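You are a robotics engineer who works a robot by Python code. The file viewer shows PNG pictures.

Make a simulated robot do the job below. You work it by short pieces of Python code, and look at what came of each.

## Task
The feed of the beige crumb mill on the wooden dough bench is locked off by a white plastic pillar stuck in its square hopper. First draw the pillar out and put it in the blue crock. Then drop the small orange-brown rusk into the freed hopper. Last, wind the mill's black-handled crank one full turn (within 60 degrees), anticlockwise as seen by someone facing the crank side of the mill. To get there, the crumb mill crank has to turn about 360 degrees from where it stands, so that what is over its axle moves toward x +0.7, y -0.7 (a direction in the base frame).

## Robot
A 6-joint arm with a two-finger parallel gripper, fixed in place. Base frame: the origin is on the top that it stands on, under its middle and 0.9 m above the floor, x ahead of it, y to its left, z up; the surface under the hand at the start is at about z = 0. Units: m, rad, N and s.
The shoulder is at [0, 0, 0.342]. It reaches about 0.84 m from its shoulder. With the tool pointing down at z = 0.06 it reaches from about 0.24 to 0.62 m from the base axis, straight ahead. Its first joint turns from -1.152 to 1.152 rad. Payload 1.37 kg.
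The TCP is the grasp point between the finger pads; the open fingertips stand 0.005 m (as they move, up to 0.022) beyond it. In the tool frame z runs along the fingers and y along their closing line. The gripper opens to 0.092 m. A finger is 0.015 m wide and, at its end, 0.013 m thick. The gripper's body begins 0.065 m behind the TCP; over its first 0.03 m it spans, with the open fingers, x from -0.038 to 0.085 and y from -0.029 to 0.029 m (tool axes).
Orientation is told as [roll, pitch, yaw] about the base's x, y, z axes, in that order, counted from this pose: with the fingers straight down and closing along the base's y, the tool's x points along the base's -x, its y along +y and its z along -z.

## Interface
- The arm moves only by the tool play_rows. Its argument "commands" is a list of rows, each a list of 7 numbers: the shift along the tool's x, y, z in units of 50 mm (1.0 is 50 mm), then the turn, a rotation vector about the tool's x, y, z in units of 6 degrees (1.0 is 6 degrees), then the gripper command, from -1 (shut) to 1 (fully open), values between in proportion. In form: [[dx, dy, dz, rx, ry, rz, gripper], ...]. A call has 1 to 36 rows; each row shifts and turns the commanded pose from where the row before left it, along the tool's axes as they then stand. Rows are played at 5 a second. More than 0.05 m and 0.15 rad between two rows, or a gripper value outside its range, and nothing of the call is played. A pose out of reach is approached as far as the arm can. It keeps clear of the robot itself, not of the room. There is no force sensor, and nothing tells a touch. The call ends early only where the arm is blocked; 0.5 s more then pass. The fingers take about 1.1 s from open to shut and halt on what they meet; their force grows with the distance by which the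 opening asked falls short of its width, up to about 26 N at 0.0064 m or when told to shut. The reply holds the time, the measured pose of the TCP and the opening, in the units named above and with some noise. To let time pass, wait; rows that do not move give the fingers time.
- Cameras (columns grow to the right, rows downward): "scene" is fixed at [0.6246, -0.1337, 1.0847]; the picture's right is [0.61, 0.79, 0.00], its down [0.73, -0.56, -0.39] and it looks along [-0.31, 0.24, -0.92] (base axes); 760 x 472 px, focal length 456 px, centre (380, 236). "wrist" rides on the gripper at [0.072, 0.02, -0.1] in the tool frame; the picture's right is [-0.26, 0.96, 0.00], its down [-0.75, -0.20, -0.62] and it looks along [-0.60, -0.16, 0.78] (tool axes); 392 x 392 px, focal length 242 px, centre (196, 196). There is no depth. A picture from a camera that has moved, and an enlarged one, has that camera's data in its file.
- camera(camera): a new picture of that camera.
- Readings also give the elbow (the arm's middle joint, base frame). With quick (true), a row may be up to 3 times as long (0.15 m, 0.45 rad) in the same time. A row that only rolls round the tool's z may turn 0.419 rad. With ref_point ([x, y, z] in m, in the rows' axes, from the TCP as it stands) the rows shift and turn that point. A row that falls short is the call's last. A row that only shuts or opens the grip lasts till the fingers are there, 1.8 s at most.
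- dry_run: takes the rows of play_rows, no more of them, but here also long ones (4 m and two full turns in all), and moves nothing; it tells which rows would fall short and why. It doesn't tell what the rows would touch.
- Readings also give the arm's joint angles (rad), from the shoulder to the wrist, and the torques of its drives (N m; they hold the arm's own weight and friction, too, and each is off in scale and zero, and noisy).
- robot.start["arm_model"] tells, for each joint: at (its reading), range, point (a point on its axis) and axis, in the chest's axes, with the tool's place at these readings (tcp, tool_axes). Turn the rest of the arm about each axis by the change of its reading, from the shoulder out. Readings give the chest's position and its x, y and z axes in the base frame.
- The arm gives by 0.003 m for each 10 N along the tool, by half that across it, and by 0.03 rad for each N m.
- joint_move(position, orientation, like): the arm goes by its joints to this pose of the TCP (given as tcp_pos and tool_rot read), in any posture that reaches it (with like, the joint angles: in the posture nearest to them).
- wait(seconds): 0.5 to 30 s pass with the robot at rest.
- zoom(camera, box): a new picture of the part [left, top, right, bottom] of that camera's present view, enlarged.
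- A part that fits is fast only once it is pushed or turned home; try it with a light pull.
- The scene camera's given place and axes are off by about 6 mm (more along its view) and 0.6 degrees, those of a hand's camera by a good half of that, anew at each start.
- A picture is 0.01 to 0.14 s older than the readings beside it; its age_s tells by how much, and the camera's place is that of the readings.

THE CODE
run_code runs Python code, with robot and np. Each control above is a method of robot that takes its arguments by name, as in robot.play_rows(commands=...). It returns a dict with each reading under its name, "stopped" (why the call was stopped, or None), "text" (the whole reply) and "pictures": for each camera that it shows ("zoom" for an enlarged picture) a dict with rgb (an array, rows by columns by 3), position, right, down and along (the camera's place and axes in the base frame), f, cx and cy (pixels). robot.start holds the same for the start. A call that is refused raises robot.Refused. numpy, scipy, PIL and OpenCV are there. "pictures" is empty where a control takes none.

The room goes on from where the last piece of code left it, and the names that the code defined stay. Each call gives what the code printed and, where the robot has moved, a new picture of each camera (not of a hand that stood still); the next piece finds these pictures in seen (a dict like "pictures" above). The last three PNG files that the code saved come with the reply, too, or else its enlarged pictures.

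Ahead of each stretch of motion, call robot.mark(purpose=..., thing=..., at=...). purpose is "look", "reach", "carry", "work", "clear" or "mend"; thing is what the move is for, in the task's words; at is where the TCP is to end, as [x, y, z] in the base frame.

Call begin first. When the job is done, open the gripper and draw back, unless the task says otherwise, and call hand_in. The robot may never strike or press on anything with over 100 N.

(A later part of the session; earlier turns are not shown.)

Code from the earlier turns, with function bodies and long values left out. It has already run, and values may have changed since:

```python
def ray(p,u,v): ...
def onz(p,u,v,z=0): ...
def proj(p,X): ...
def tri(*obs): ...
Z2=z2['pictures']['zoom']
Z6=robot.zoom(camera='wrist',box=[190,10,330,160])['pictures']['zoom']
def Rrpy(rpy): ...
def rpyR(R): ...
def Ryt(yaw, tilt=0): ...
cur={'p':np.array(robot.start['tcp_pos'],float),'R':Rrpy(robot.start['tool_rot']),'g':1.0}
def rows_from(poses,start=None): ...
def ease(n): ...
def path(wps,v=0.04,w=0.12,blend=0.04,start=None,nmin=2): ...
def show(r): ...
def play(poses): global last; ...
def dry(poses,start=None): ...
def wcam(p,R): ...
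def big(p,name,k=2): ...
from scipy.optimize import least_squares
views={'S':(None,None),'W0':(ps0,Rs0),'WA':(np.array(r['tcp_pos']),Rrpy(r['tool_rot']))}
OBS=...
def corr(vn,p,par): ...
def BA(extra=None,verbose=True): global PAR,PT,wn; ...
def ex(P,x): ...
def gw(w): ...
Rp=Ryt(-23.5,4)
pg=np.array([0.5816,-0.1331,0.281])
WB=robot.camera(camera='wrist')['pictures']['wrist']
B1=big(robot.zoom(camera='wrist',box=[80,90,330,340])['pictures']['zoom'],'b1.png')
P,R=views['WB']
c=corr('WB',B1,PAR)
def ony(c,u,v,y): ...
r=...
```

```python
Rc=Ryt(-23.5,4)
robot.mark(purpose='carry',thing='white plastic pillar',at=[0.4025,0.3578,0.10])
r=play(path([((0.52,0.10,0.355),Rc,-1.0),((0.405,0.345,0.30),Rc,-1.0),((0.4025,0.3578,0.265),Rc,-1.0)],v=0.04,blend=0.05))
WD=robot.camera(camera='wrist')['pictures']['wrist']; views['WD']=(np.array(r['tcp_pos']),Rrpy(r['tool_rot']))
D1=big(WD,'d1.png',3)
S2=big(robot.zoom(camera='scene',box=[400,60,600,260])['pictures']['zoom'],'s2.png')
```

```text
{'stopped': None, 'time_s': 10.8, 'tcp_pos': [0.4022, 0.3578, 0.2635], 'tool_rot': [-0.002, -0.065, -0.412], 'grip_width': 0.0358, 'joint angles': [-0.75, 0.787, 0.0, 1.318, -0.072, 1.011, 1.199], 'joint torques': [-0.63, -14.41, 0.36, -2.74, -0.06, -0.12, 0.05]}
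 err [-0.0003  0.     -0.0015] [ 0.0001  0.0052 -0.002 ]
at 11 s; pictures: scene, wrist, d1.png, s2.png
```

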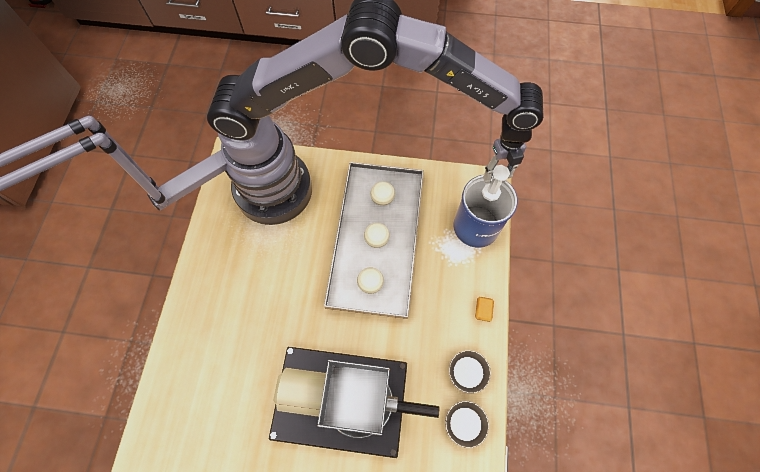

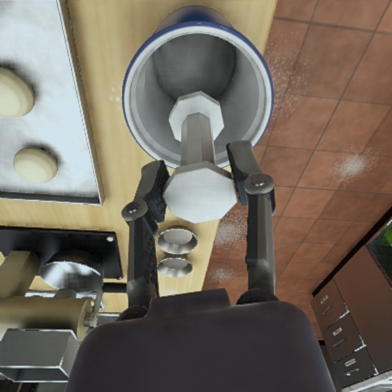

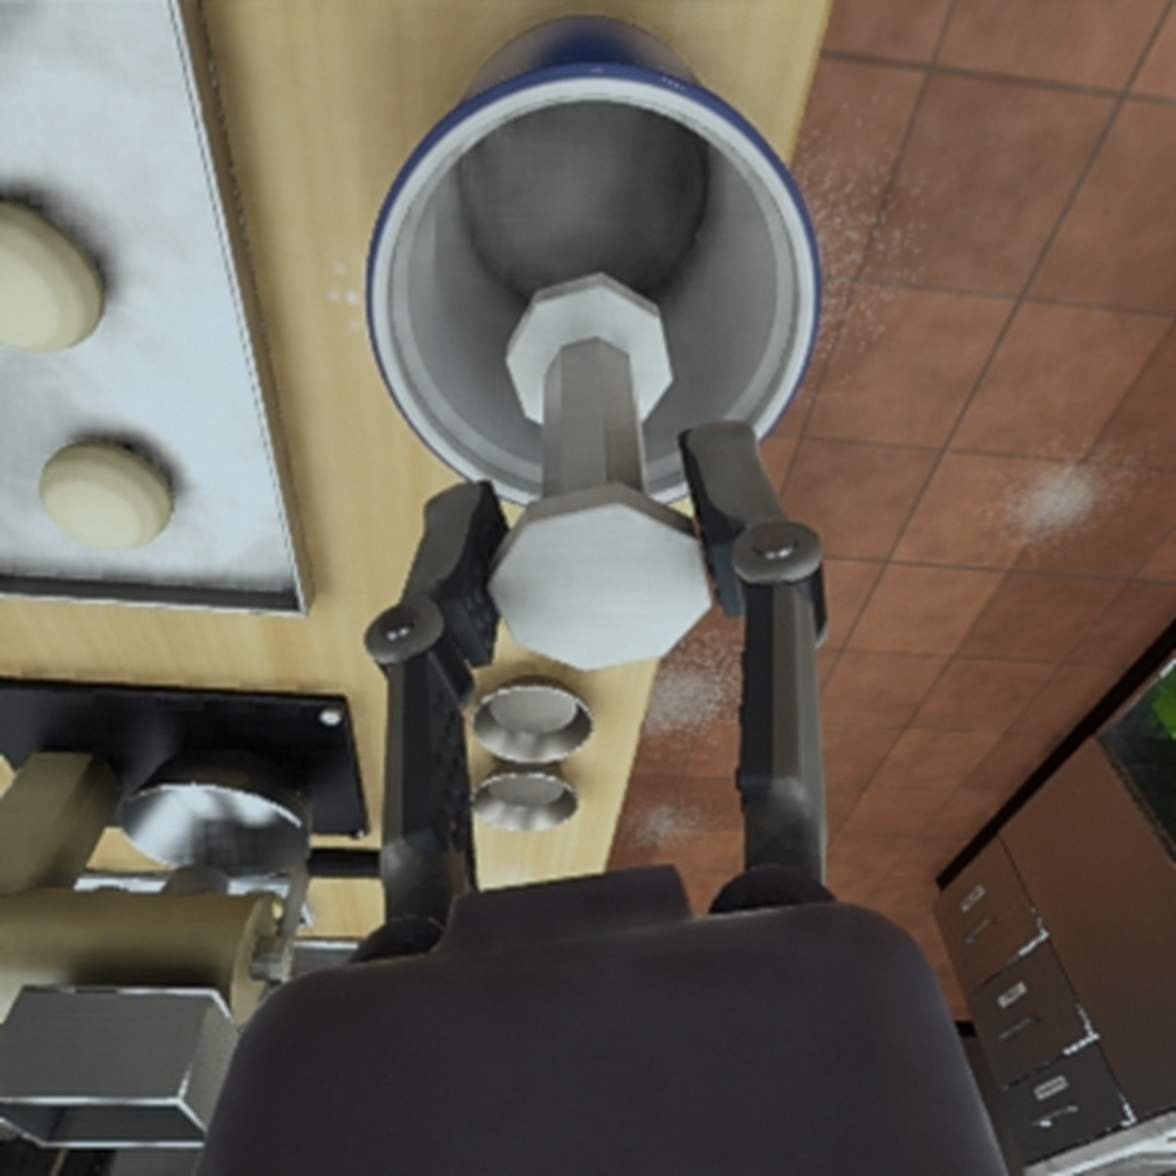

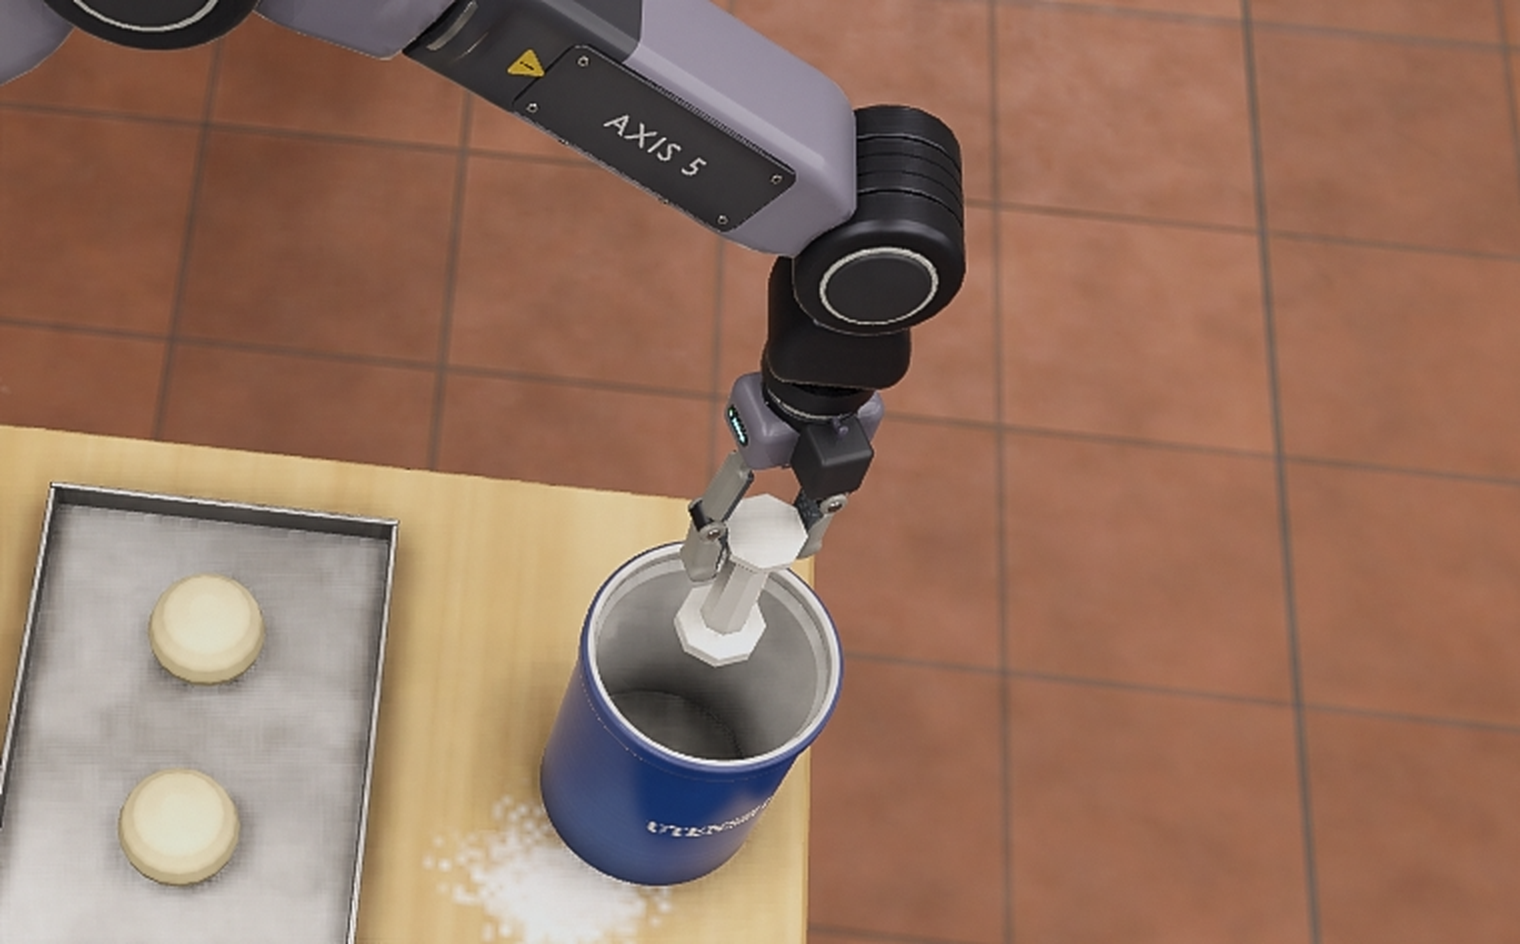

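```python
from PIL import ImageDraw
OBS['ptopD']=[('S',S2,767,531),('WD',D1,601,584)]
OBS['b3'].append(('WD',D1,331,717)); OBS['c1'].append(('WD',D1,-20,1098)) if False else None
OBS['c3'].append(('WD',D1,181,1103)); OBS['tray'].append(('WD',D1,303,612))
def ex2(P,x):
    p,R=views['WD']; pb,Rb=views['WB']
    return ex(P,x)+list((R.T@(P['ptopD']-p)-Rb.T@(P['ptop']-pb))/0.0015)
BA(ex2)
def circ(c,r,n=90): t=np.linspace(0,2*np.pi,n); return np.array(c)+r*np.stack([np.cos(t),np.sin(t),0*t],1)
def fitc(obs,x0):
    def res(x):
        o=[]
        for vn,p,pts in obs:
            c=corr(vn,p,PAR)
            for u,v in pts: o.append(np.linalg.norm(onz(c,u,v,x[2])[:2]-x[:2])-x[3])
        return o
    s=least_squares(res,x0,x_scale=0.01); return s.x,np.round(s.fun,4)
print(fitc([('WD',D1,[(598,78),(377,290),(810,290),(470,472)]),('S',Z2,[(385,41),(324,96),(461,108),(397,163)]),('W0',Z6,[(262,33),(346,120),(220,257),(142,170)])],[.4025,.3578,.155,.055]))
print(fitc([('WD',D1,[(460,180),(709,180),(520,293),(690,250),(480,250)]),('S',S2,[(660,690),(612,697),(715,712),(740,750)]),('W0',Z6,[(261,95),(175,187),(232,160),(250,50)])],[.4025,.3578,.01,.05]))
```

```text
cost 26.913895414474542 par [ 0.0057  0.0016 -0.0044  0.0002 -0.0023 -0.0034 -0.0012 -0.0015 -0.0006
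 -0.0044 -0.0029  0.0013  0.0003  0.0007  0.0002 -0.0004 -0.001   0.0021
 -0.0006  0.      0.0001 -0.0009  0.0002 -0.0012 -0.     -0.0003 -0.0003
  0.0016  0.001   0.0017  0.0001 -0.0004 -0.      0.0011 -0.0024 -0.0038]
c1 [ 0.4915 -0.1371  0.251 ] [0.0029 0.0029 0.0032] [[0.2, -0.1], [-0.1, -0.2], [0.3, -0.1], [-0.4, 0.8]]
c2 [ 0.5674 -0.2123  0.2508] [0.0031 0.0031 0.0032] [[0.3, 0.1], [-0.3, -0.2]]
c3 [ 0.5675 -0.0613  0.251 ] [0.003  0.0029 0.0032] [[0.1, 0.2], [0.3, 0.1], [-0.4, -0.3], [-0.3, -0.2]]
c4 [ 0.6423 -0.1364  0.2504] [0.0031 0.003  0.0032] [[-0.0, -0.3], [0.1, -0.3], [-0.0, 0.5]]
f2 [ 0.567  -0.2098  0.1993] [0.0031 0.0032 0.0034] [[-0.2, 0.1], [0.2, 0.3], [-1.3, 0.3], [0.1, -1.0]]
ob1 [ 0.4905 -0.1353  0.1979] [0.003  0.0031 0.0036] [[0.1, 0.0], [-0.1, -0.0]]
ptop [ 0.5825 -0.1328  0.2858] [0.003  0.0029 0.0031] [[-0.0, -0.1], [0.0, -0.1], [0.5, 0.2], [-0.1, 0.0]]
v0 [ 0.5696 -0.1194  0.2868] [0.003  0.0029 0.0032] [[-0.2, -0.0], [0.1, -0.1], [0.0, 0.1]]
v2 [ 0.5964 -0.1201  0.2866] [0.003  0.0029 0.0032] [[-0.1, 0.0], [-0.1, 1.3], [0.1, -0.2]]
v4 [ 0.5953 -0.1464  0.2868] [0.003  0.0029 0.0032] [[0.1, 0.0], [-0.3, -0.0], [0.1, -0.0]]
v6 [ 0.569  -0.1456  0.2868] [0.003  0.0029 0.0032] [[-0.0, 0.0], [-0.1, -0.2], [0.1, 0.1]]
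l1 [ 0.5831 -0.1119  0.2048] [0.0031 0.003  0.0035] [[-0.0, -0.0], [0.0, 0.0]]
l2 [ 0.5973 -0.1186  0.2044] [0.0031 0.003  0.0034] [[-0.1, 0.1], [-0.0, 0.1], [0.0, -0.1]]
l5 [ 0.5811 -0.1532  0.2062] [0.0031 0.0031 0.0034] [[-0.2, -0.0], [0.1, 0.0]]
b3 [ 0.5633 -0.0142  0.0178] [0.0033 0.0033 0.0036] [[0.1, 0.2], [0.1, -0.1], [-0.3, -0.3], [-0.1, 0.0]]
b1 [ 0.3806 -0.1961  0.0178] [0.0032 0.0035 0.0036] [[0.1, -0.1], [0.1, 0.1], [-1.2, 0.1]]
hend [ 0.6831 -0.0195  0.0886] [0.0033 0.0032 0.0038] [[-0.0, -0.0], [-0.1, -0.1], [0.2, 0.2]]
hub [ 0.6212 -0.0817  0.1578] [0.0032 0.0031 0.0037] [[0.1, -0.0], [-0.1, 0.0]]
cup1 [0.6645 0.0963 0.0052] [0.0036 0.0035 0.0042] [[-0.4, -0.4], [0.1, -0.0], [-0.1, 0.5]]
cup2 [0.7425 0.0201 0.0052] [0.0037 0.0036 0.0042] [[-0.0, 0.2], [-0.2, -0.2], [2.3, 0.2]]
rusk [0.5798 0.2247 0.0136] [0.0034 0.0035 0.0045] [[0.2, -0.0], [-0.2, -0.1]]
crock [0.4043 0.3594 0.1537] [0.0031 0.0035 0.0046] [[-0.1, 0.0], [0.1, 0.0]]
tray [0.4821 0.0654 0.0216] [0.0032 0.0033 0.0036] [[-0.6, -0.1], [0.0, -0.1], [0.3, 0.1]]
ptopD [0.4037 0.3585 0.2696] [0.003  0.003  0.0032] [[0.1, 0.0], [-0.0, 0.0]]
(array([0.4079, 0.3564, 0.1622, 0.0591]), array([ 0.0001, -0.0012,  0.0009, -0.0009,  0.0006,  0.0013, -0.0019,
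       -0.0007, -0.0004, -0.0001,  0.0019,  0.0003]))
(array([0.4078, 0.3574, 0.0149, 0.0528]), array([-0.0007,  0.0006, -0.0003,  0.0012, -0.0005,  0.0011,  0.0001,
        0.0012, -0.0021, -0.001 ,  0.002 , -0.002 ,  0.0005]))
at 11 s; pictures: none, as the robot has not moved
```

```python
pc=np.array([0.4065,0.357,0.096])
robot.mark(purpose='carry',thing='white plastic pillar',at=pc.tolist())
r=play(path([((0.4065,0.357,0.22),Rc,-1.0),(pc,Rc,-1.0)],v=0.022,blend=0.02))
if not r['stopped']:
    WE=robot.camera(camera='wrist')['pictures']['wrist']; big(WE,'e1.png',2)
    robot.mark(purpose='clear',thing='white plastic pillar',at=[0.4065,0.357,0.22])
    r=play([(cur['p'],cur['R'],gw(0.049))])
```

```text
{'stopped': None, 'time_s': 13.3, 'tcp_pos': [0.4062, 0.3557, 0.0934], 'tool_rot': [0.0, -0.065, -0.412], 'grip_width': 0.0358, 'joint angles': [-0.742, 1.082, 0.0, 1.361, -0.098, 0.674, 1.23], 'joint torques': [-0.1, -14.67, 0.17, -2.05, -0.11, -0.04, 0.02]}
 err [-0.0003 -0.0013 -0.0026] [ 0.0019  0.0044 -0.0018]
{'stopped': None, 'time_s': 13.8, 'tcp_pos': [0.4062, 0.3557, 0.0934], 'tool_rot': [0.0, -0.065, -0.412], 'grip_width': 0.0488, 'joint angles': [-0.742, 1.082, 0.0, 1.361, -0.098, 0.674, 1.23], 'joint torques': [-0.24, -14.8, 0.17, -2.06, -0.14, -0.03, 0.0]}
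 err [-0.0003 -0.0013 -0.0026] [ 0.0019  0.0044 -0.0018]
at 14 s; pictures: scene, wrist, e1.png
```

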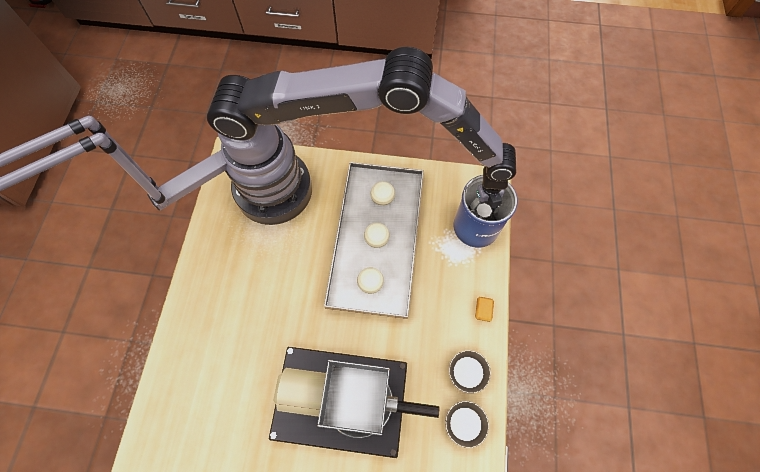

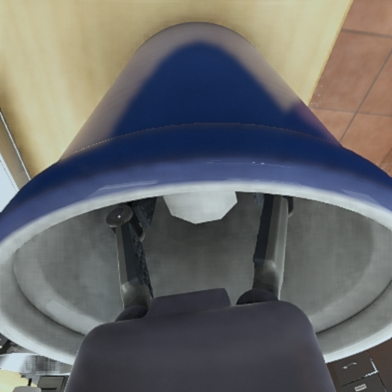

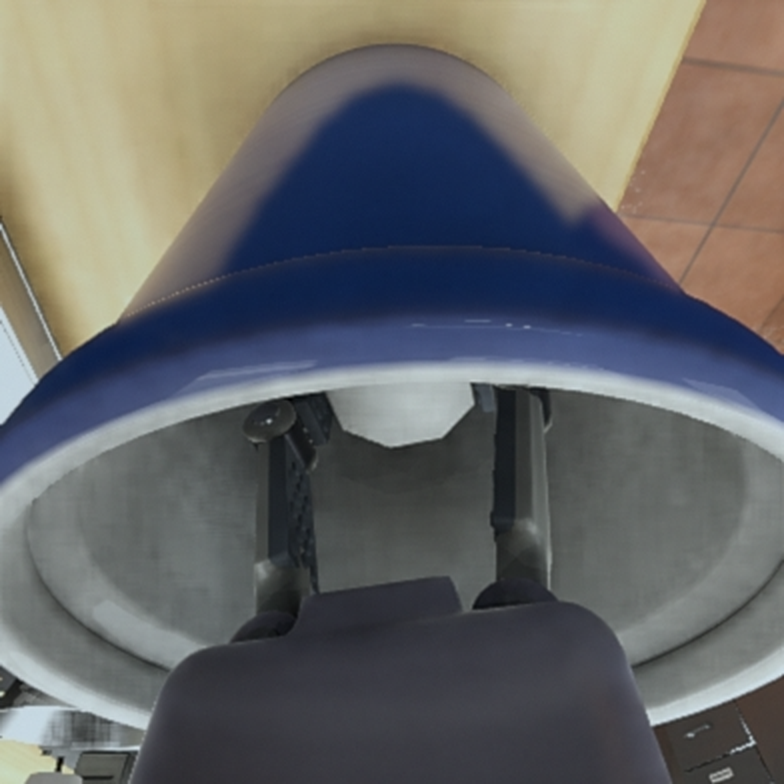

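```python
S3=big(robot.zoom(camera='scene',box=[445,280,530,335])['pictures']['zoom'],'s3.png',2)
c=corr('S',Z2,PAR)
q=[onz(c,u,v,0.010) for u,v in ((361,358),(405,363),(397,424),(353,418))]
print(q)
for i in range(4): d=q[(i+1)%4]-q[i]; print(np.linalg.norm(d),np.degrees(np.arctan2(d[1],d[0])))
def Rg(yaw,tilt=0,roll=0): return Rrpy([np.radians(roll),-np.radians(tilt),np.radians(yaw)])
for t,ro in ((0,0),(8,0),(8,3),(12,0),(12,3),(15,0),(8,6)):
    R=Rg(-45,t,ro); print(t,ro,R[:,2]); print(robot.dry_run(commands=rows_from([(np.array([0.4065,0.357,0.22]),Rc,0)]+[(np.array([0.58,0.225,z]),R,0) for z in (0.15,0.05,0.018,0.01)]))['text'])
```

```text
[array([0.5468, 0.232 , 0.01  ]), array([0.5749, 0.2608, 0.01  ]), array([0.6117, 0.2165, 0.01  ]), array([0.5835, 0.1888, 0.01  ])]
0.040271424598211515 45.65484974964613
0.05764172758961944 -50.31552007247856
0.039526553060795 -135.53333554278575
0.056752064293186265 130.3548876834626
0 0 [ 0.  0. -1.]
every row is in reach
8 0 [ 0.0984 -0.0984 -0.9903]
every row is in reach
8 3 [ 0.1353 -0.0613 -0.9889]
every row is in reach
12 0 [ 0.147  -0.147  -0.9781]
every row is in reach
12 3 [ 0.1838 -0.1098 -0.9768]
every row is in reach
15 0 [ 0.183  -0.183  -0.9659]
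every row is in reach
8 6 [ 0.1718 -0.024  -0.9848]
every row is in reach
at 14 s; pictures: scene, wrist, s3.png
```

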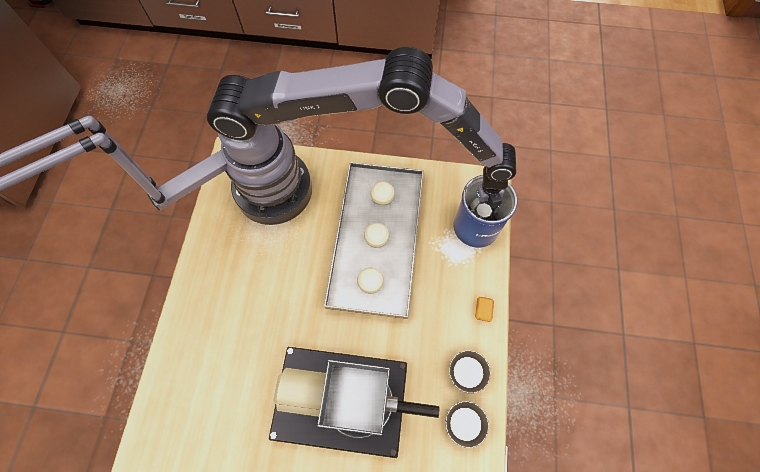

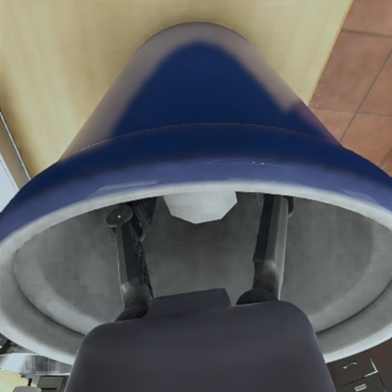

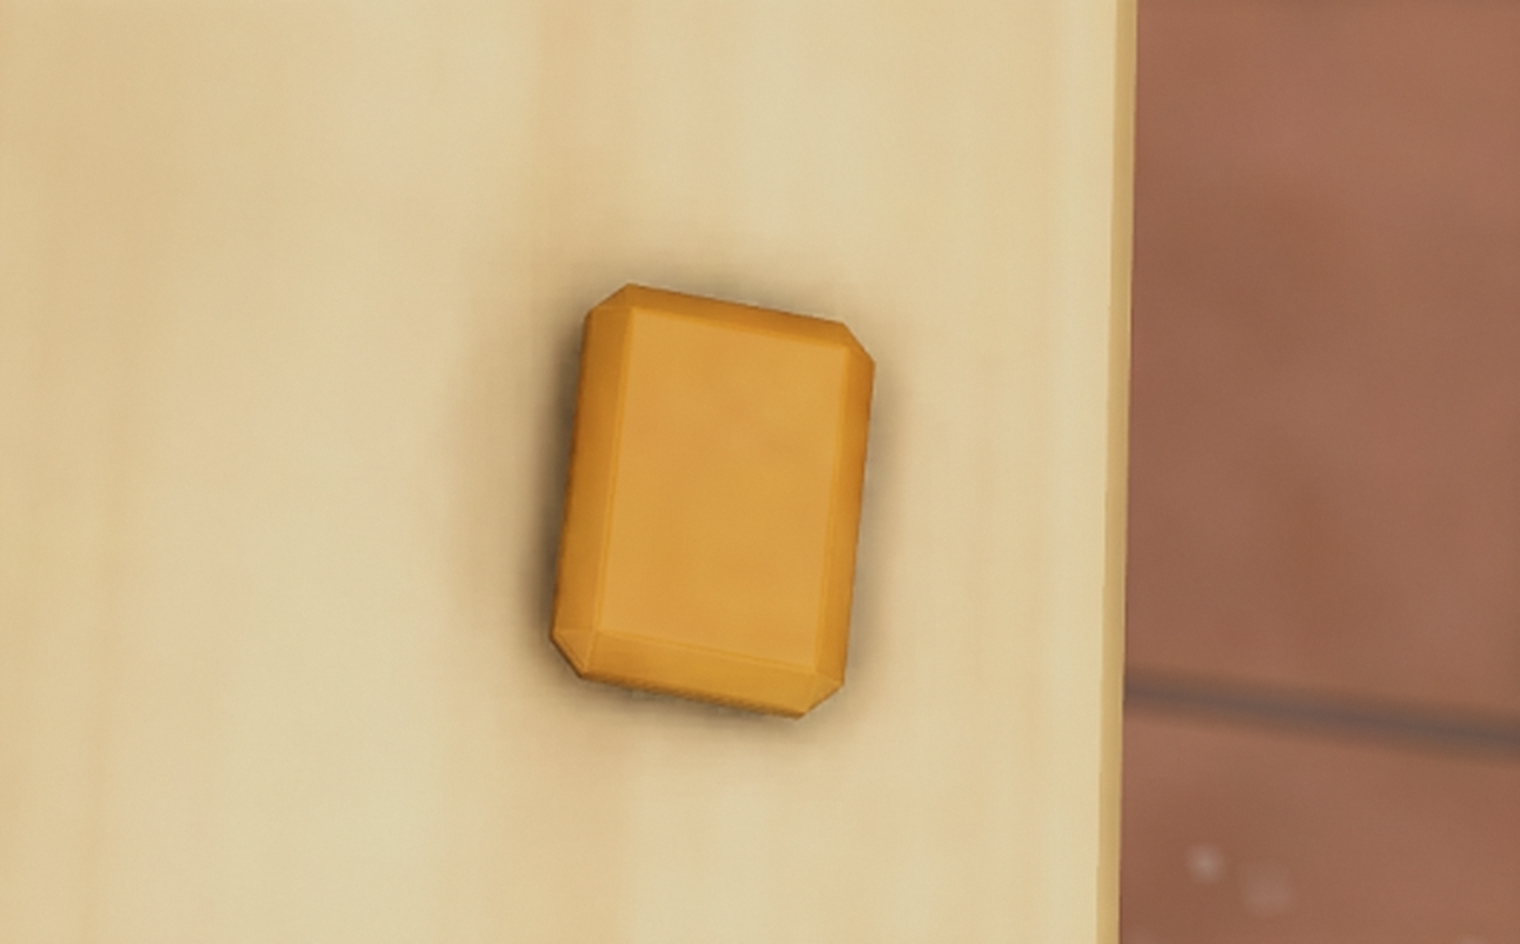

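```python
c=corr('S',S3,PAR)
q=[onz(c,u,v,0.015) for u,v in ((634,308),(848,346),(813,672),(599,632))]
print(np.mean(q,0))
for i in range(4): d=q[(i+1)%4]-q[i]; print(np.linalg.norm(d),np.degrees(np.arctan2(d[1],d[0])))
Rr=Rg(-47,4)
ps=path([((0.4065,0.357,0.17),Rc,gw(0.049)),((0.4065,0.357,0.225),Rc,gw(0.049)),((0.50,0.285,0.215),Rg(-35,4),gw(0.06)),((0.578,0.226,0.12),Rr,gw(0.066)),((0.579,0.225,0.065),Rr,gw(0.066))],v=0.035,blend=0.03)
k=next(i for i,x in enumerate(ps) if x[0][2]>0.2)
for x in ps: print(x[0],round(x[2],2))
dry(ps)
```

```text
[0.5797 0.225  0.015 ]
0.02986035539025573 41.89678308045712
0.04663977747447923 -48.96367216778699
0.029406669985301344 -138.47487718982723
0.04644441937875048 131.5931881018466
[0.4065 0.357  0.1048] 0.07
[0.4065 0.357  0.1242] 0.07
[0.4065 0.357  0.1519] 0.07
[0.4065 0.357  0.184 ] 0.07
[0.4099 0.3544 0.2122] 0.07
[0.4263 0.3418 0.2225] 0.12
[0.4519 0.322  0.2201] 0.18
[0.4778 0.3021 0.2173] 0.25
[0.5015 0.2839 0.2082] 0.31
[0.5215 0.2687 0.1888] 0.34
[0.5403 0.2545 0.1659] 0.37
[0.5591 0.2403 0.143 ] 0.4
[0.5734 0.2295 0.1184] 0.43
[0.5784 0.2255 0.0932] 0.43
[0.5788 0.2252 0.0738] 0.43
[0.579 0.225 0.065] 0.43
every row is in reach
at 14 s; pictures: scene, wrist
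```

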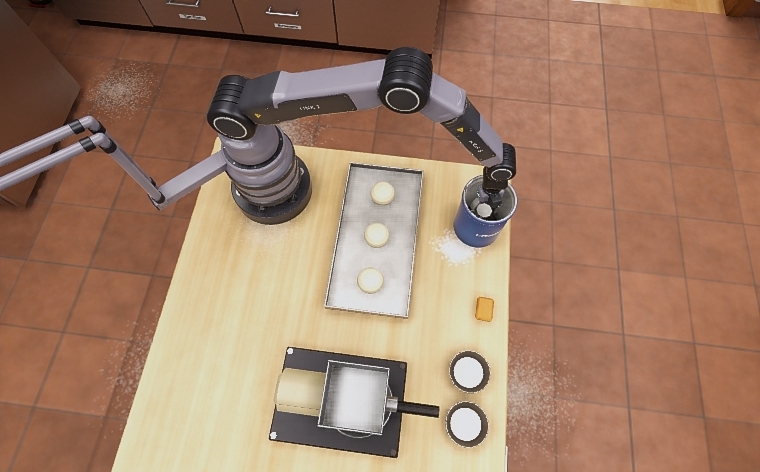

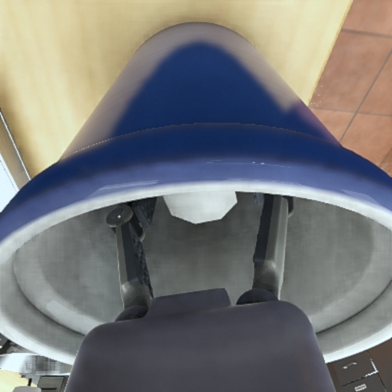

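```python
Rr=Rg(-48.5,4)
robot.mark(purpose='reach',thing='rusk',at=[0.5797,0.225,0.024])
ps=path([((0.4065,0.357,0.17),Rc,gw(0.049)),((0.4065,0.357,0.225),Rc,gw(0.049)),((0.50,0.285,0.215),Rg(-36,4),gw(0.06)),((0.578,0.226,0.12),Rr,gw(0.066)),((0.5797,0.225,0.065),Rr,gw(0.066))],v=0.033,blend=0.03)
r=play(ps)
WF=robot.camera(camera='wrist')['pictures']['wrist']; views['WF']=(np.array(r['tcp_pos']),Rrpy(r['tool_rot']))
F1=big(robot.zoom(camera='wrist',box=[130,60,270,200])['pictures']['zoom'],'f1.png',2)
F2=big(robot.zoom(camera='wrist',box=[0,230,140,370])['pictures']['zoom'],'f2.png',2)
S4=big(robot.zoom(camera='scene',box=[430,160,590,340])['pictures']['zoom'],'s4.png',2)
```

```text
{'stopped': None, 'time_s': 17.6, 'tcp_pos': [0.578, 0.2261, 0.0612], 'tool_rot': [-0.003, -0.064, -0.845], 'grip_width': 0.0657, 'joint angles': [-0.391, 1.401, 0.0, 0.702, -0.073, 1.019, 1.272], 'joint torques': [-0.12, -16.22, 0.28, -3.05, -0.11, -0.03, 0.01]}
 err [-0.0017  0.0011 -0.0038] [0.0024 0.0061 0.0013]
at 18 s; pictures: scene, wrist, f1.png, f2.png, s4.png
```

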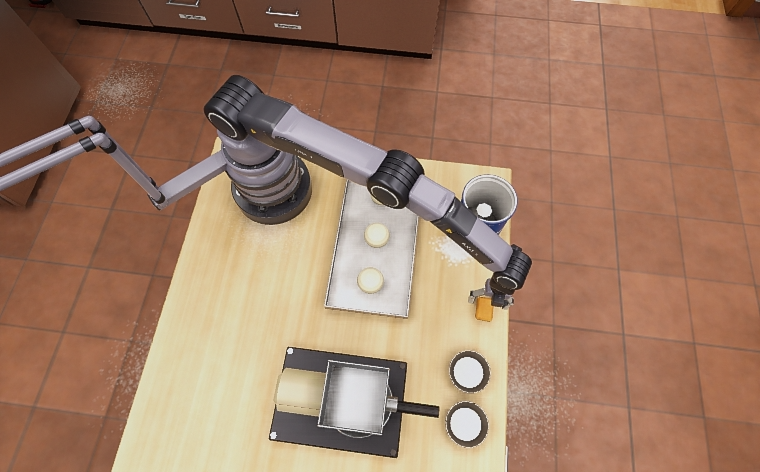

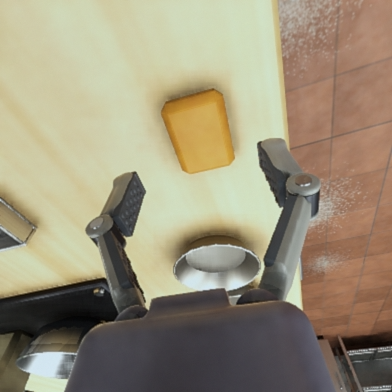

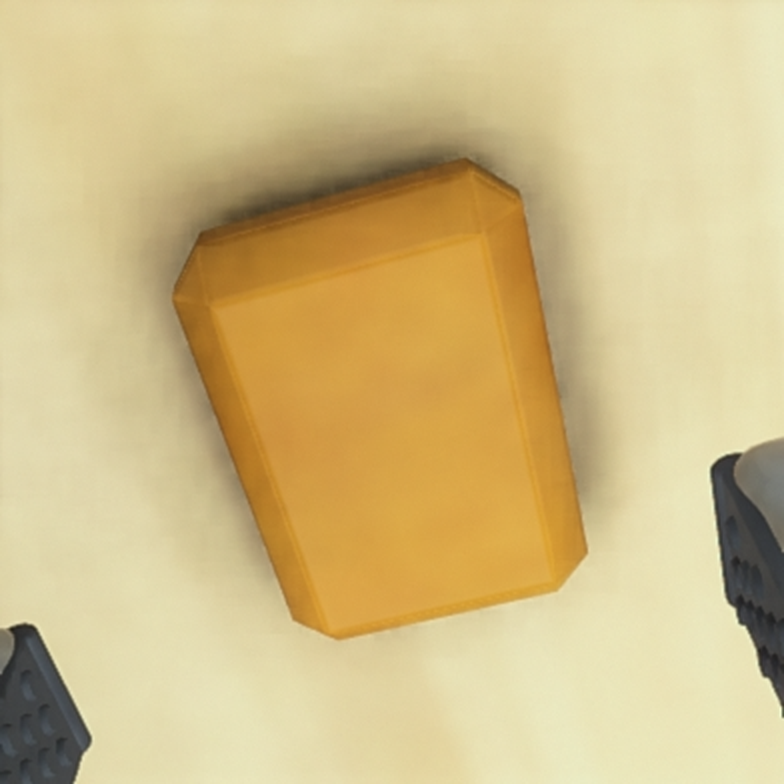

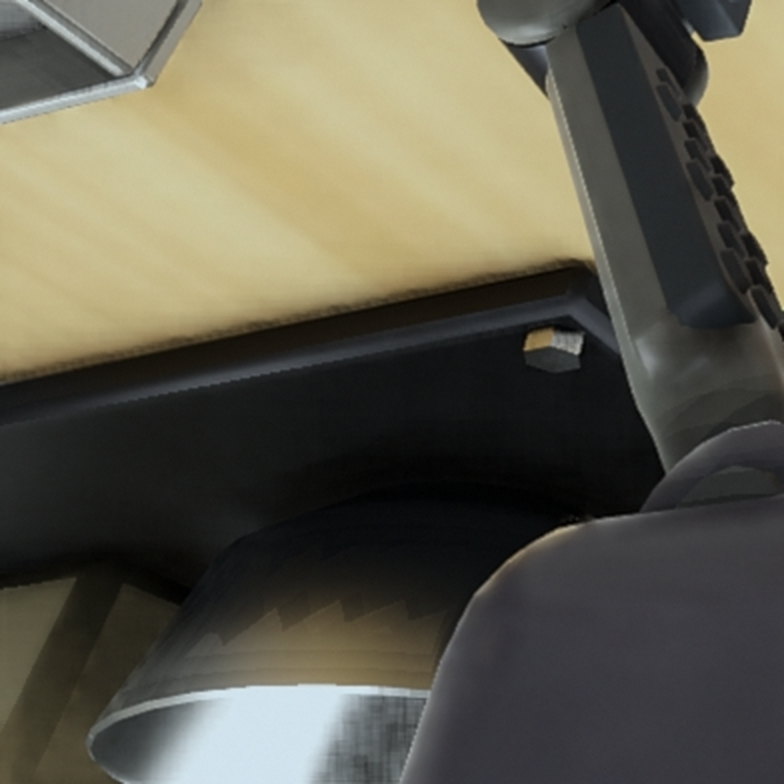

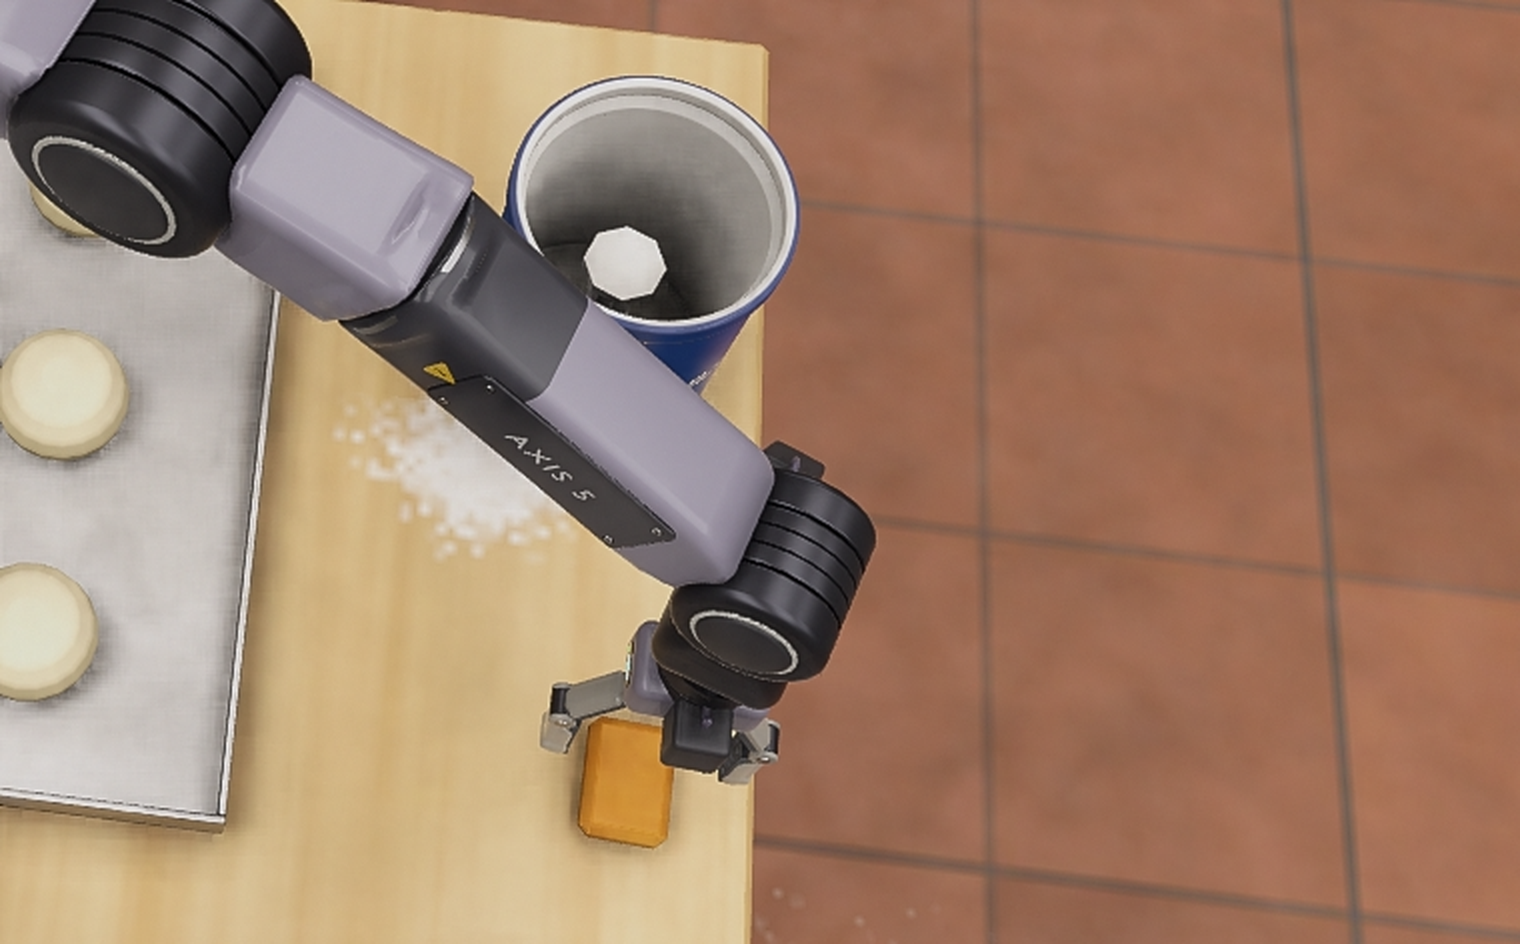

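```python
for n,s_,f_ in (('r1',(634,308),(212,306)),('r2',(848,346),(483,233)),('r3',(813,672),(552,583)),('r4',(599,632),(333,630)),('e1',(588,313),(175,297)),('e2',(876,363),(523,201)),('e3',(844,685),(587,552)),('e4',(553,632),(293,620))):
    OBS[n]=[('S',S3,*s_),('WF',F1,*f_)]
OBS['b3'].append(('WF',F2,553,358)); OBS['tray'].append(('WF',F2,143,80))
OBS['rusk']=[('S',S3,723,491),('W0',Z6,74,349)]
def ex3(P,x):
    m=np.mean([P[k] for k in ('r1','r2','r3','r4')],0)
    return ex2(P,x)+list((m-P['rusk'])/0.001)
BA(ex3)
print(np.mean([PT[k] for k in ('r1','r2','r3','r4')],0),np.mean([PT[k] for k in ('e1','e2','e3','e4')],0),np.linalg.norm(PT['e1']-PT['e2']))
```

```text
cost 28.753033403161417 par [ 0.0041 -0.0001 -0.0042 -0.0007 -0.0046 -0.0046 -0.0021 -0.0038 -0.0005
 -0.0046 -0.0037  0.0015  0.0002  0.0005  0.0003 -0.0005 -0.0009  0.0014
 -0.0005  0.      0.0001 -0.0011 -0.0002 -0.0016  0.0003 -0.0003 -0.0001
  0.0014  0.0006  0.0015  0.0005 -0.0003  0.0001  0.0012 -0.003  -0.0039
 -0.0007  0.0001 -0.0003  0.0005  0.0005  0.0008]
c1 [ 0.4919 -0.1394  0.2513] [0.0023 0.0026 0.0031] [[0.2, -0.1], [-0.1, -0.2], [0.3, -0.1], [-0.4, 0.7]]
c2 [ 0.5677 -0.2146  0.2511] [0.0024 0.0028 0.0031] [[0.4, 0.1], [-0.4, -0.2]]
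c3 [ 0.5679 -0.0638  0.2513] [0.0023 0.0026 0.0031] [[0.1, 0.1], [0.3, 0.1], [-0.3, -0.2], [-0.3, -0.2]]
c4 [ 0.6426 -0.1389  0.2507] [0.0024 0.0026 0.0031] [[0.0, -0.3], [0.1, -0.3], [-0.0, 0.5]]
f2 [ 0.5674 -0.2123  0.1996] [0.0024 0.0028 0.0034] [[-0.1, 0.1], [0.2, 0.4], [-1.4, 0.3], [0.1, -1.0]]
ob1 [ 0.491  -0.1377  0.1981] [0.0024 0.0029 0.0035] [[0.1, 0.0], [-0.1, -0.1]]
ptop [ 0.5828 -0.1353  0.286 ] [0.0024 0.0026 0.0031] [[-0.0, -0.0], [0.0, -0.1], [0.5, 0.2], [-0.1, 0.0]]
v0 [ 0.5699 -0.1218  0.2871] [0.0024 0.0026 0.0031] [[-0.2, -0.0], [0.1, -0.2], [0.0, 0.1]]
v2 [ 0.5967 -0.1226  0.2869] [0.0024 0.0026 0.0031] [[-0.1, 0.0], [-0.1, 1.3], [0.1, -0.2]]
v4 [ 0.5956 -0.1488  0.2871] [0.0024 0.0026 0.0031] [[0.1, 0.0], [-0.3, -0.0], [0.1, -0.0]]
v6 [ 0.5693 -0.148   0.2871] [0.0024 0.0026 0.0031] [[-0.0, 0.0], [-0.1, -0.2], [0.1, 0.1]]
l1 [ 0.5836 -0.1145  0.205 ] [0.0024 0.0027 0.0034] [[-0.0, -0.0], [0.0, 0.0]]
l2 [ 0.5977 -0.1211  0.2046] [0.0024 0.0027 0.0033] [[-0.1, 0.0], [-0.0, 0.1], [0.0, -0.1]]
l5 [ 0.5815 -0.1557  0.2064] [0.0024 0.0027 0.0034] [[-0.2, -0.0], [0.1, 0.0]]
b3 [ 0.5639 -0.0169  0.018 ] [0.0024 0.0029 0.0033] [[-0.0, 0.0], [0.1, -0.2], [-0.4, -0.4], [-0.1, -0.0], [0.2, 0.1]]
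b1 [ 0.3814 -0.1985  0.0179] [0.0025 0.0032 0.0033] [[0.0, -0.1], [0.1, 0.2], [-1.2, 0.1]]
hend [ 0.6839 -0.0222  0.0886] [0.0024 0.0028 0.0036] [[-0.0, -0.0], [-0.1, -0.0], [0.2, 0.2]]
hub [ 0.6218 -0.0843  0.1579] [0.0024 0.0027 0.0036] [[0.1, -0.0], [-0.1, 0.0]]
cup1 [0.6656 0.0936 0.0052] [0.0027 0.003  0.004 ] [[-0.4, -0.5], [0.1, -0.0], [-0.1, 0.6]]
cup2 [0.7435 0.0172 0.0052] [0.0028 0.0031 0.004 ] [[-0.1, 0.2], [-0.2, -0.2], [2.3, 0.3]]
rusk [0.5814 0.2221 0.015 ] [0.0025 0.0029 0.0036] [[0.1, -0.0], [-0.1, -0.1]]
crock [0.4055 0.357  0.1532] [0.0025 0.0031 0.0042] [[-0.1, 0.0], [0.0, 0.0]]
tray [0.4834 0.0626 0.0216] [0.0025 0.0029 0.0033] [[-0.6, -0.0], [-0.0, 0.1], [0.5, 0.3], [-0.1, -0.1]]
ptopD [0.4045 0.3559 0.2693] [0.0025 0.0027 0.0031] [[-0.0, -0.1], [0.0, 0.0]]
r1 [0.5546 0.2298 0.015 ] [0.0025 0.0029 0.0037] [[-0.0, -0.0], [0.0, 0.0]]
r2 [0.5771 0.2497 0.0153] [0.0024 0.0028 0.0038] [[0.1, 0.1], [-0.0, 0.0]]
r3 [0.6074 0.2145 0.0149] [0.0024 0.0029 0.0035] [[-0.0, 0.0], [0.0, 0.0]]
r4 [0.5855 0.1953 0.0144] [0.0024 0.0029 0.0035] [[0.1, 0.0], [-0.0, 0.0]]
e1 [0.5511 0.2263 0.009 ] [0.0025 0.0029 0.0037] [[0.1, 0.1], [-0.0, -0.0]]
e2 [0.5808 0.253  0.0099] [0.0024 0.0028 0.0039] [[0.0, 0.0], [-0.0, -0.0]]
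e3 [0.6112 0.2181 0.0103] [0.0024 0.0029 0.0035] [[-0.0, -0.0], [0.0, 0.0]]
e4 [0.5814 0.1916 0.01  ] [0.0024 0.0029 0.0035] [[0.0, 0.0], [-0.0, -0.0]]
[0.5812 0.2223 0.0149] [0.5811 0.2222 0.0098] 0.0399405709495175
at 18 s; pictures: none, as the robot has not moved
```

```python
pr=np.array([0.5815,0.2218,0.0265])
robot.mark(purpose='reach',thing='rusk',at=[0.581,0.222,0.023])
r=play(path([(pr,Rr,gw(0.058))],v=0.014))
print(r['tcp_pos'])
if not r['stopped'] and r['tcp_pos'][2]>0.0205:
    r=play([(cur['p'],cur['R'],gw(0.0365))])
    WG=robot.camera(camera='wrist')['pictures']['wrist']
    G1=big(robot.zoom(camera='wrist',box=[100,90,300,290])['pictures']['zoom'],'g1.png',2)
```

```text
{'stopped': None, 'time_s': 19.4, 'tcp_pos': [0.5808, 0.2213, 0.0247], 'tool_rot': [0.0, -0.071, -0.847], 'grip_width': 0.0579, 'joint angles': [-0.386, 1.503, 0.0, 0.607, -0.079, 1.011, 1.272], 'joint torques': [0.01, -16.21, 0.35, -3.21, -0.05, 0.06, -0.01]}
 err [-0.0007 -0.0005 -0.0018] [-0.0009 -0.0008 -0.0005]
[0.5808, 0.2213, 0.0247]
{'stopped': None, 'time_s': 19.9, 'tcp_pos': [0.5808, 0.2212, 0.0246], 'tool_rot': [0.0, -0.071, -0.847], 'grip_width': 0.0404, 'joint angles': [-0.386, 1.503, 0.0, 0.606, -0.079, 1.011, 1.272], 'joint torques': [-0.38, -16.57, 0.25, -2.95, -0.11, -0.03, 0.02]}
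 err [-0.0007 -0.0006 -0.0019] [-0.0009 -0.0008 -0.0005]
at 20 s; pictures: scene, wrist, g1.png
```

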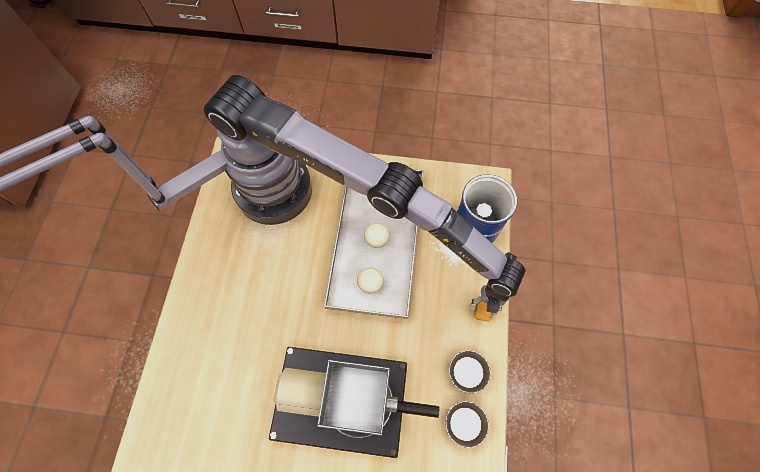

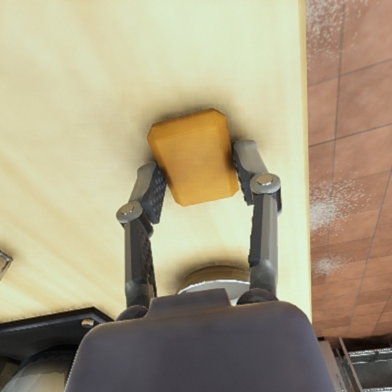

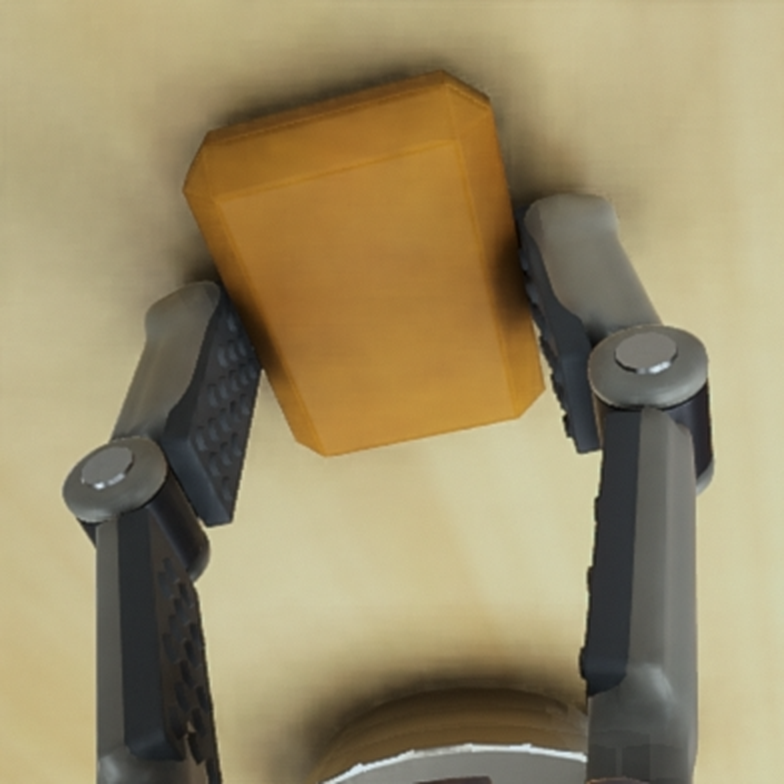

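```python
views['WG']=(np.array(r['tcp_pos']),Rrpy(r['tool_rot'])); wn.append('WG'); PAR=np.concatenate([PAR,np.zeros(6)])
P,R=views['WG']; c=corr('WG',G1,PAR)
def onx(c,u,v,x):
    o,d=ray(c,u,v); o=R.T@(o-P); d=R.T@d; return o+d*(x-o[0])/d[0]
for k in ('e1','e2','e3','e4','r1','r2'): print(k,proj(c,PT[k]).round(),R.T@(PT[k]-P))
print('L tip near',ony(c,218,282,-0.0215),onx(c,218,282,0.0075))
print('L base near',ony(c,160,440,-0.0215),onx(c,160,440,0.0075),'far',ony(c,232,523,-0.0215),onx(c,232,523,-0.0075))
print('R tip near',onx(c,520,210,0.0075),'base far',onx(c,577,450,-0.0075))
G2=big(robot.zoom(camera='wrist',box=[125,140,190,205])['pictures']['zoom'],'g2.png',2)
S5=big(robot.zoom(camera='scene',box=[450,275,530,330])['pictures']['zoom'],'s5.png',1)
```

```text
e1 [201. 182.] [ 0.0245 -0.0189  0.0139]
e2 [509. 102.] [0.0248 0.021  0.013 ]
e3 [559. 384.] [-0.0214  0.0207  0.0158]
e4 [309. 437.] [-0.0215 -0.0192  0.0161]
r1 [232. 194.] [ 0.0244 -0.014   0.0079]
r2 [474. 133.] [0.0244 0.0161 0.0076]
L tip near [ 0.0111 -0.0215  0.012 ] [ 0.0075 -0.0238  0.0189]
L base near [ 0.0148 -0.0215 -0.0253] [ 0.0075 -0.0264 -0.0155] far [-0.0042 -0.0215 -0.019 ] [-0.0075 -0.0232 -0.0155]
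R tip near [0.0075 0.02   0.0185] base far [-0.0075  0.0202 -0.0148]
at 20 s; pictures: g2.png, s5.png
```

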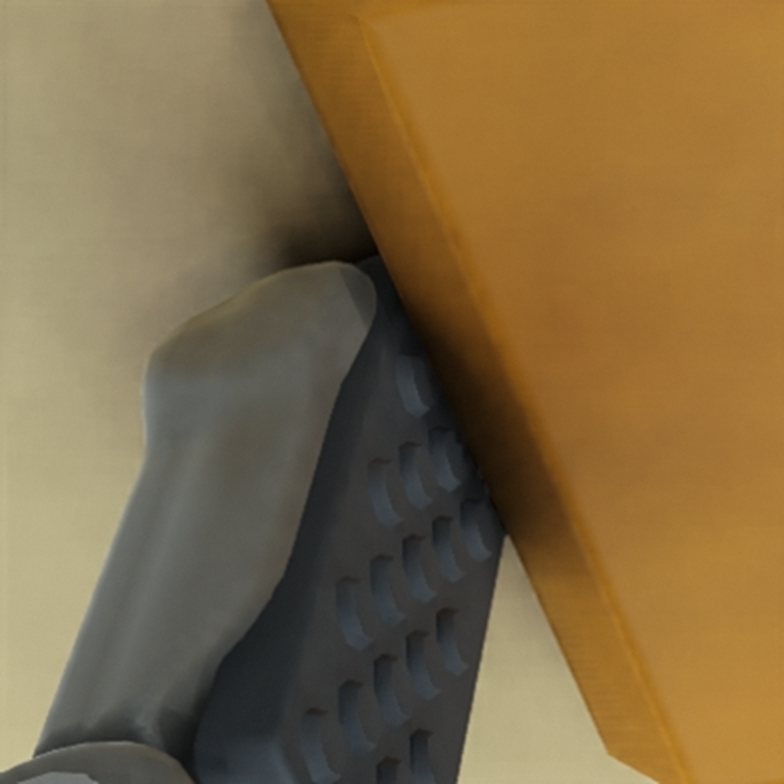

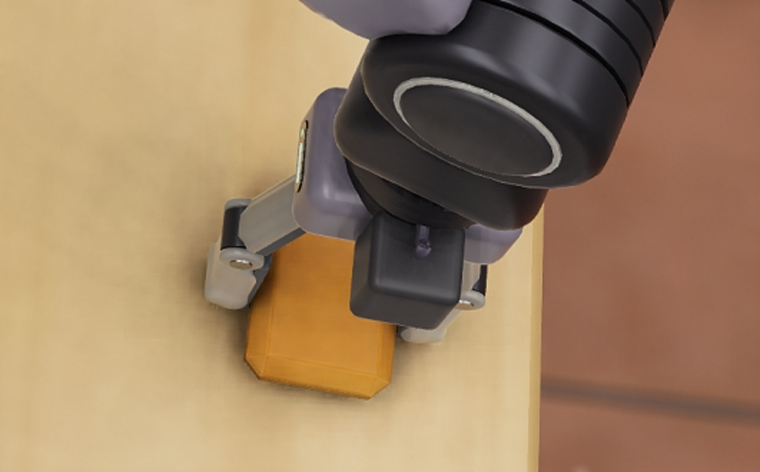

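```python
g=gw(0.0365); Rh=Rg(-46,4); ph=np.array([0.567,-0.139,0.233])
robot.mark(purpose='carry',thing='rusk',at=ph.tolist())
ps=path([((0.5805,0.218,0.11),Rr,g),((0.574,0.06,0.305),Rh,g),((0.567,-0.139,0.31),Rh,g),((0.567,-0.139,0.27),Rh,g),(ph,Rh,g)],v=0.032,blend=0.03)
for x in ps: print(x[0])
r=play(ps)
WH=robot.camera(camera='wrist')['pictures']['wrist']; H1=big(WH,'h1.png',2)
```

```text
[0.5814 0.2215 0.0333]
[0.5812 0.2208 0.0477]
[0.581  0.2199 0.0687]
[0.5806 0.2174 0.0947]
[0.5801 0.2072 0.1213]
[0.5793 0.1885 0.1464]
[0.5785 0.1685 0.1711]
[0.5776 0.1485 0.1958]
[0.5768 0.1284 0.2205]
[0.576  0.1084 0.2452]
[0.5752 0.0884 0.2699]
[0.5743 0.0674 0.2927]
[0.5733 0.041  0.3045]
[0.5722 0.0097 0.3063]
[ 0.5711 -0.022   0.3071]
[ 0.57   -0.0538  0.3079]
[ 0.5689 -0.0856  0.3087]
[ 0.5678 -0.1165  0.3087]
[ 0.5672 -0.1347  0.2973]
[ 0.567  -0.139   0.2753]
[ 0.567  -0.139   0.2542]
[ 0.567  -0.139   0.2398]
[ 0.567 -0.139  0.233]
{'stopped': None, 'time_s': 25.0, 'tcp_pos': [0.5667, -0.1397, 0.2305], 'tool_rot': [-0.003, -0.074, -0.804], 'grip_width': 0.0404, 'joint angles': [0.227, 0.944, 0.0, 1.108, -0.051, 1.031, 0.602], 'joint torques': [0.22, -15.46, 0.29, -2.91, -0.09, -0.13, -0.03]}
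 err [-0.0003 -0.0007 -0.0025] [-0.0051 -0.0008 -0.0014]
at 25 s; pictures: scene, wrist, h1.png
```

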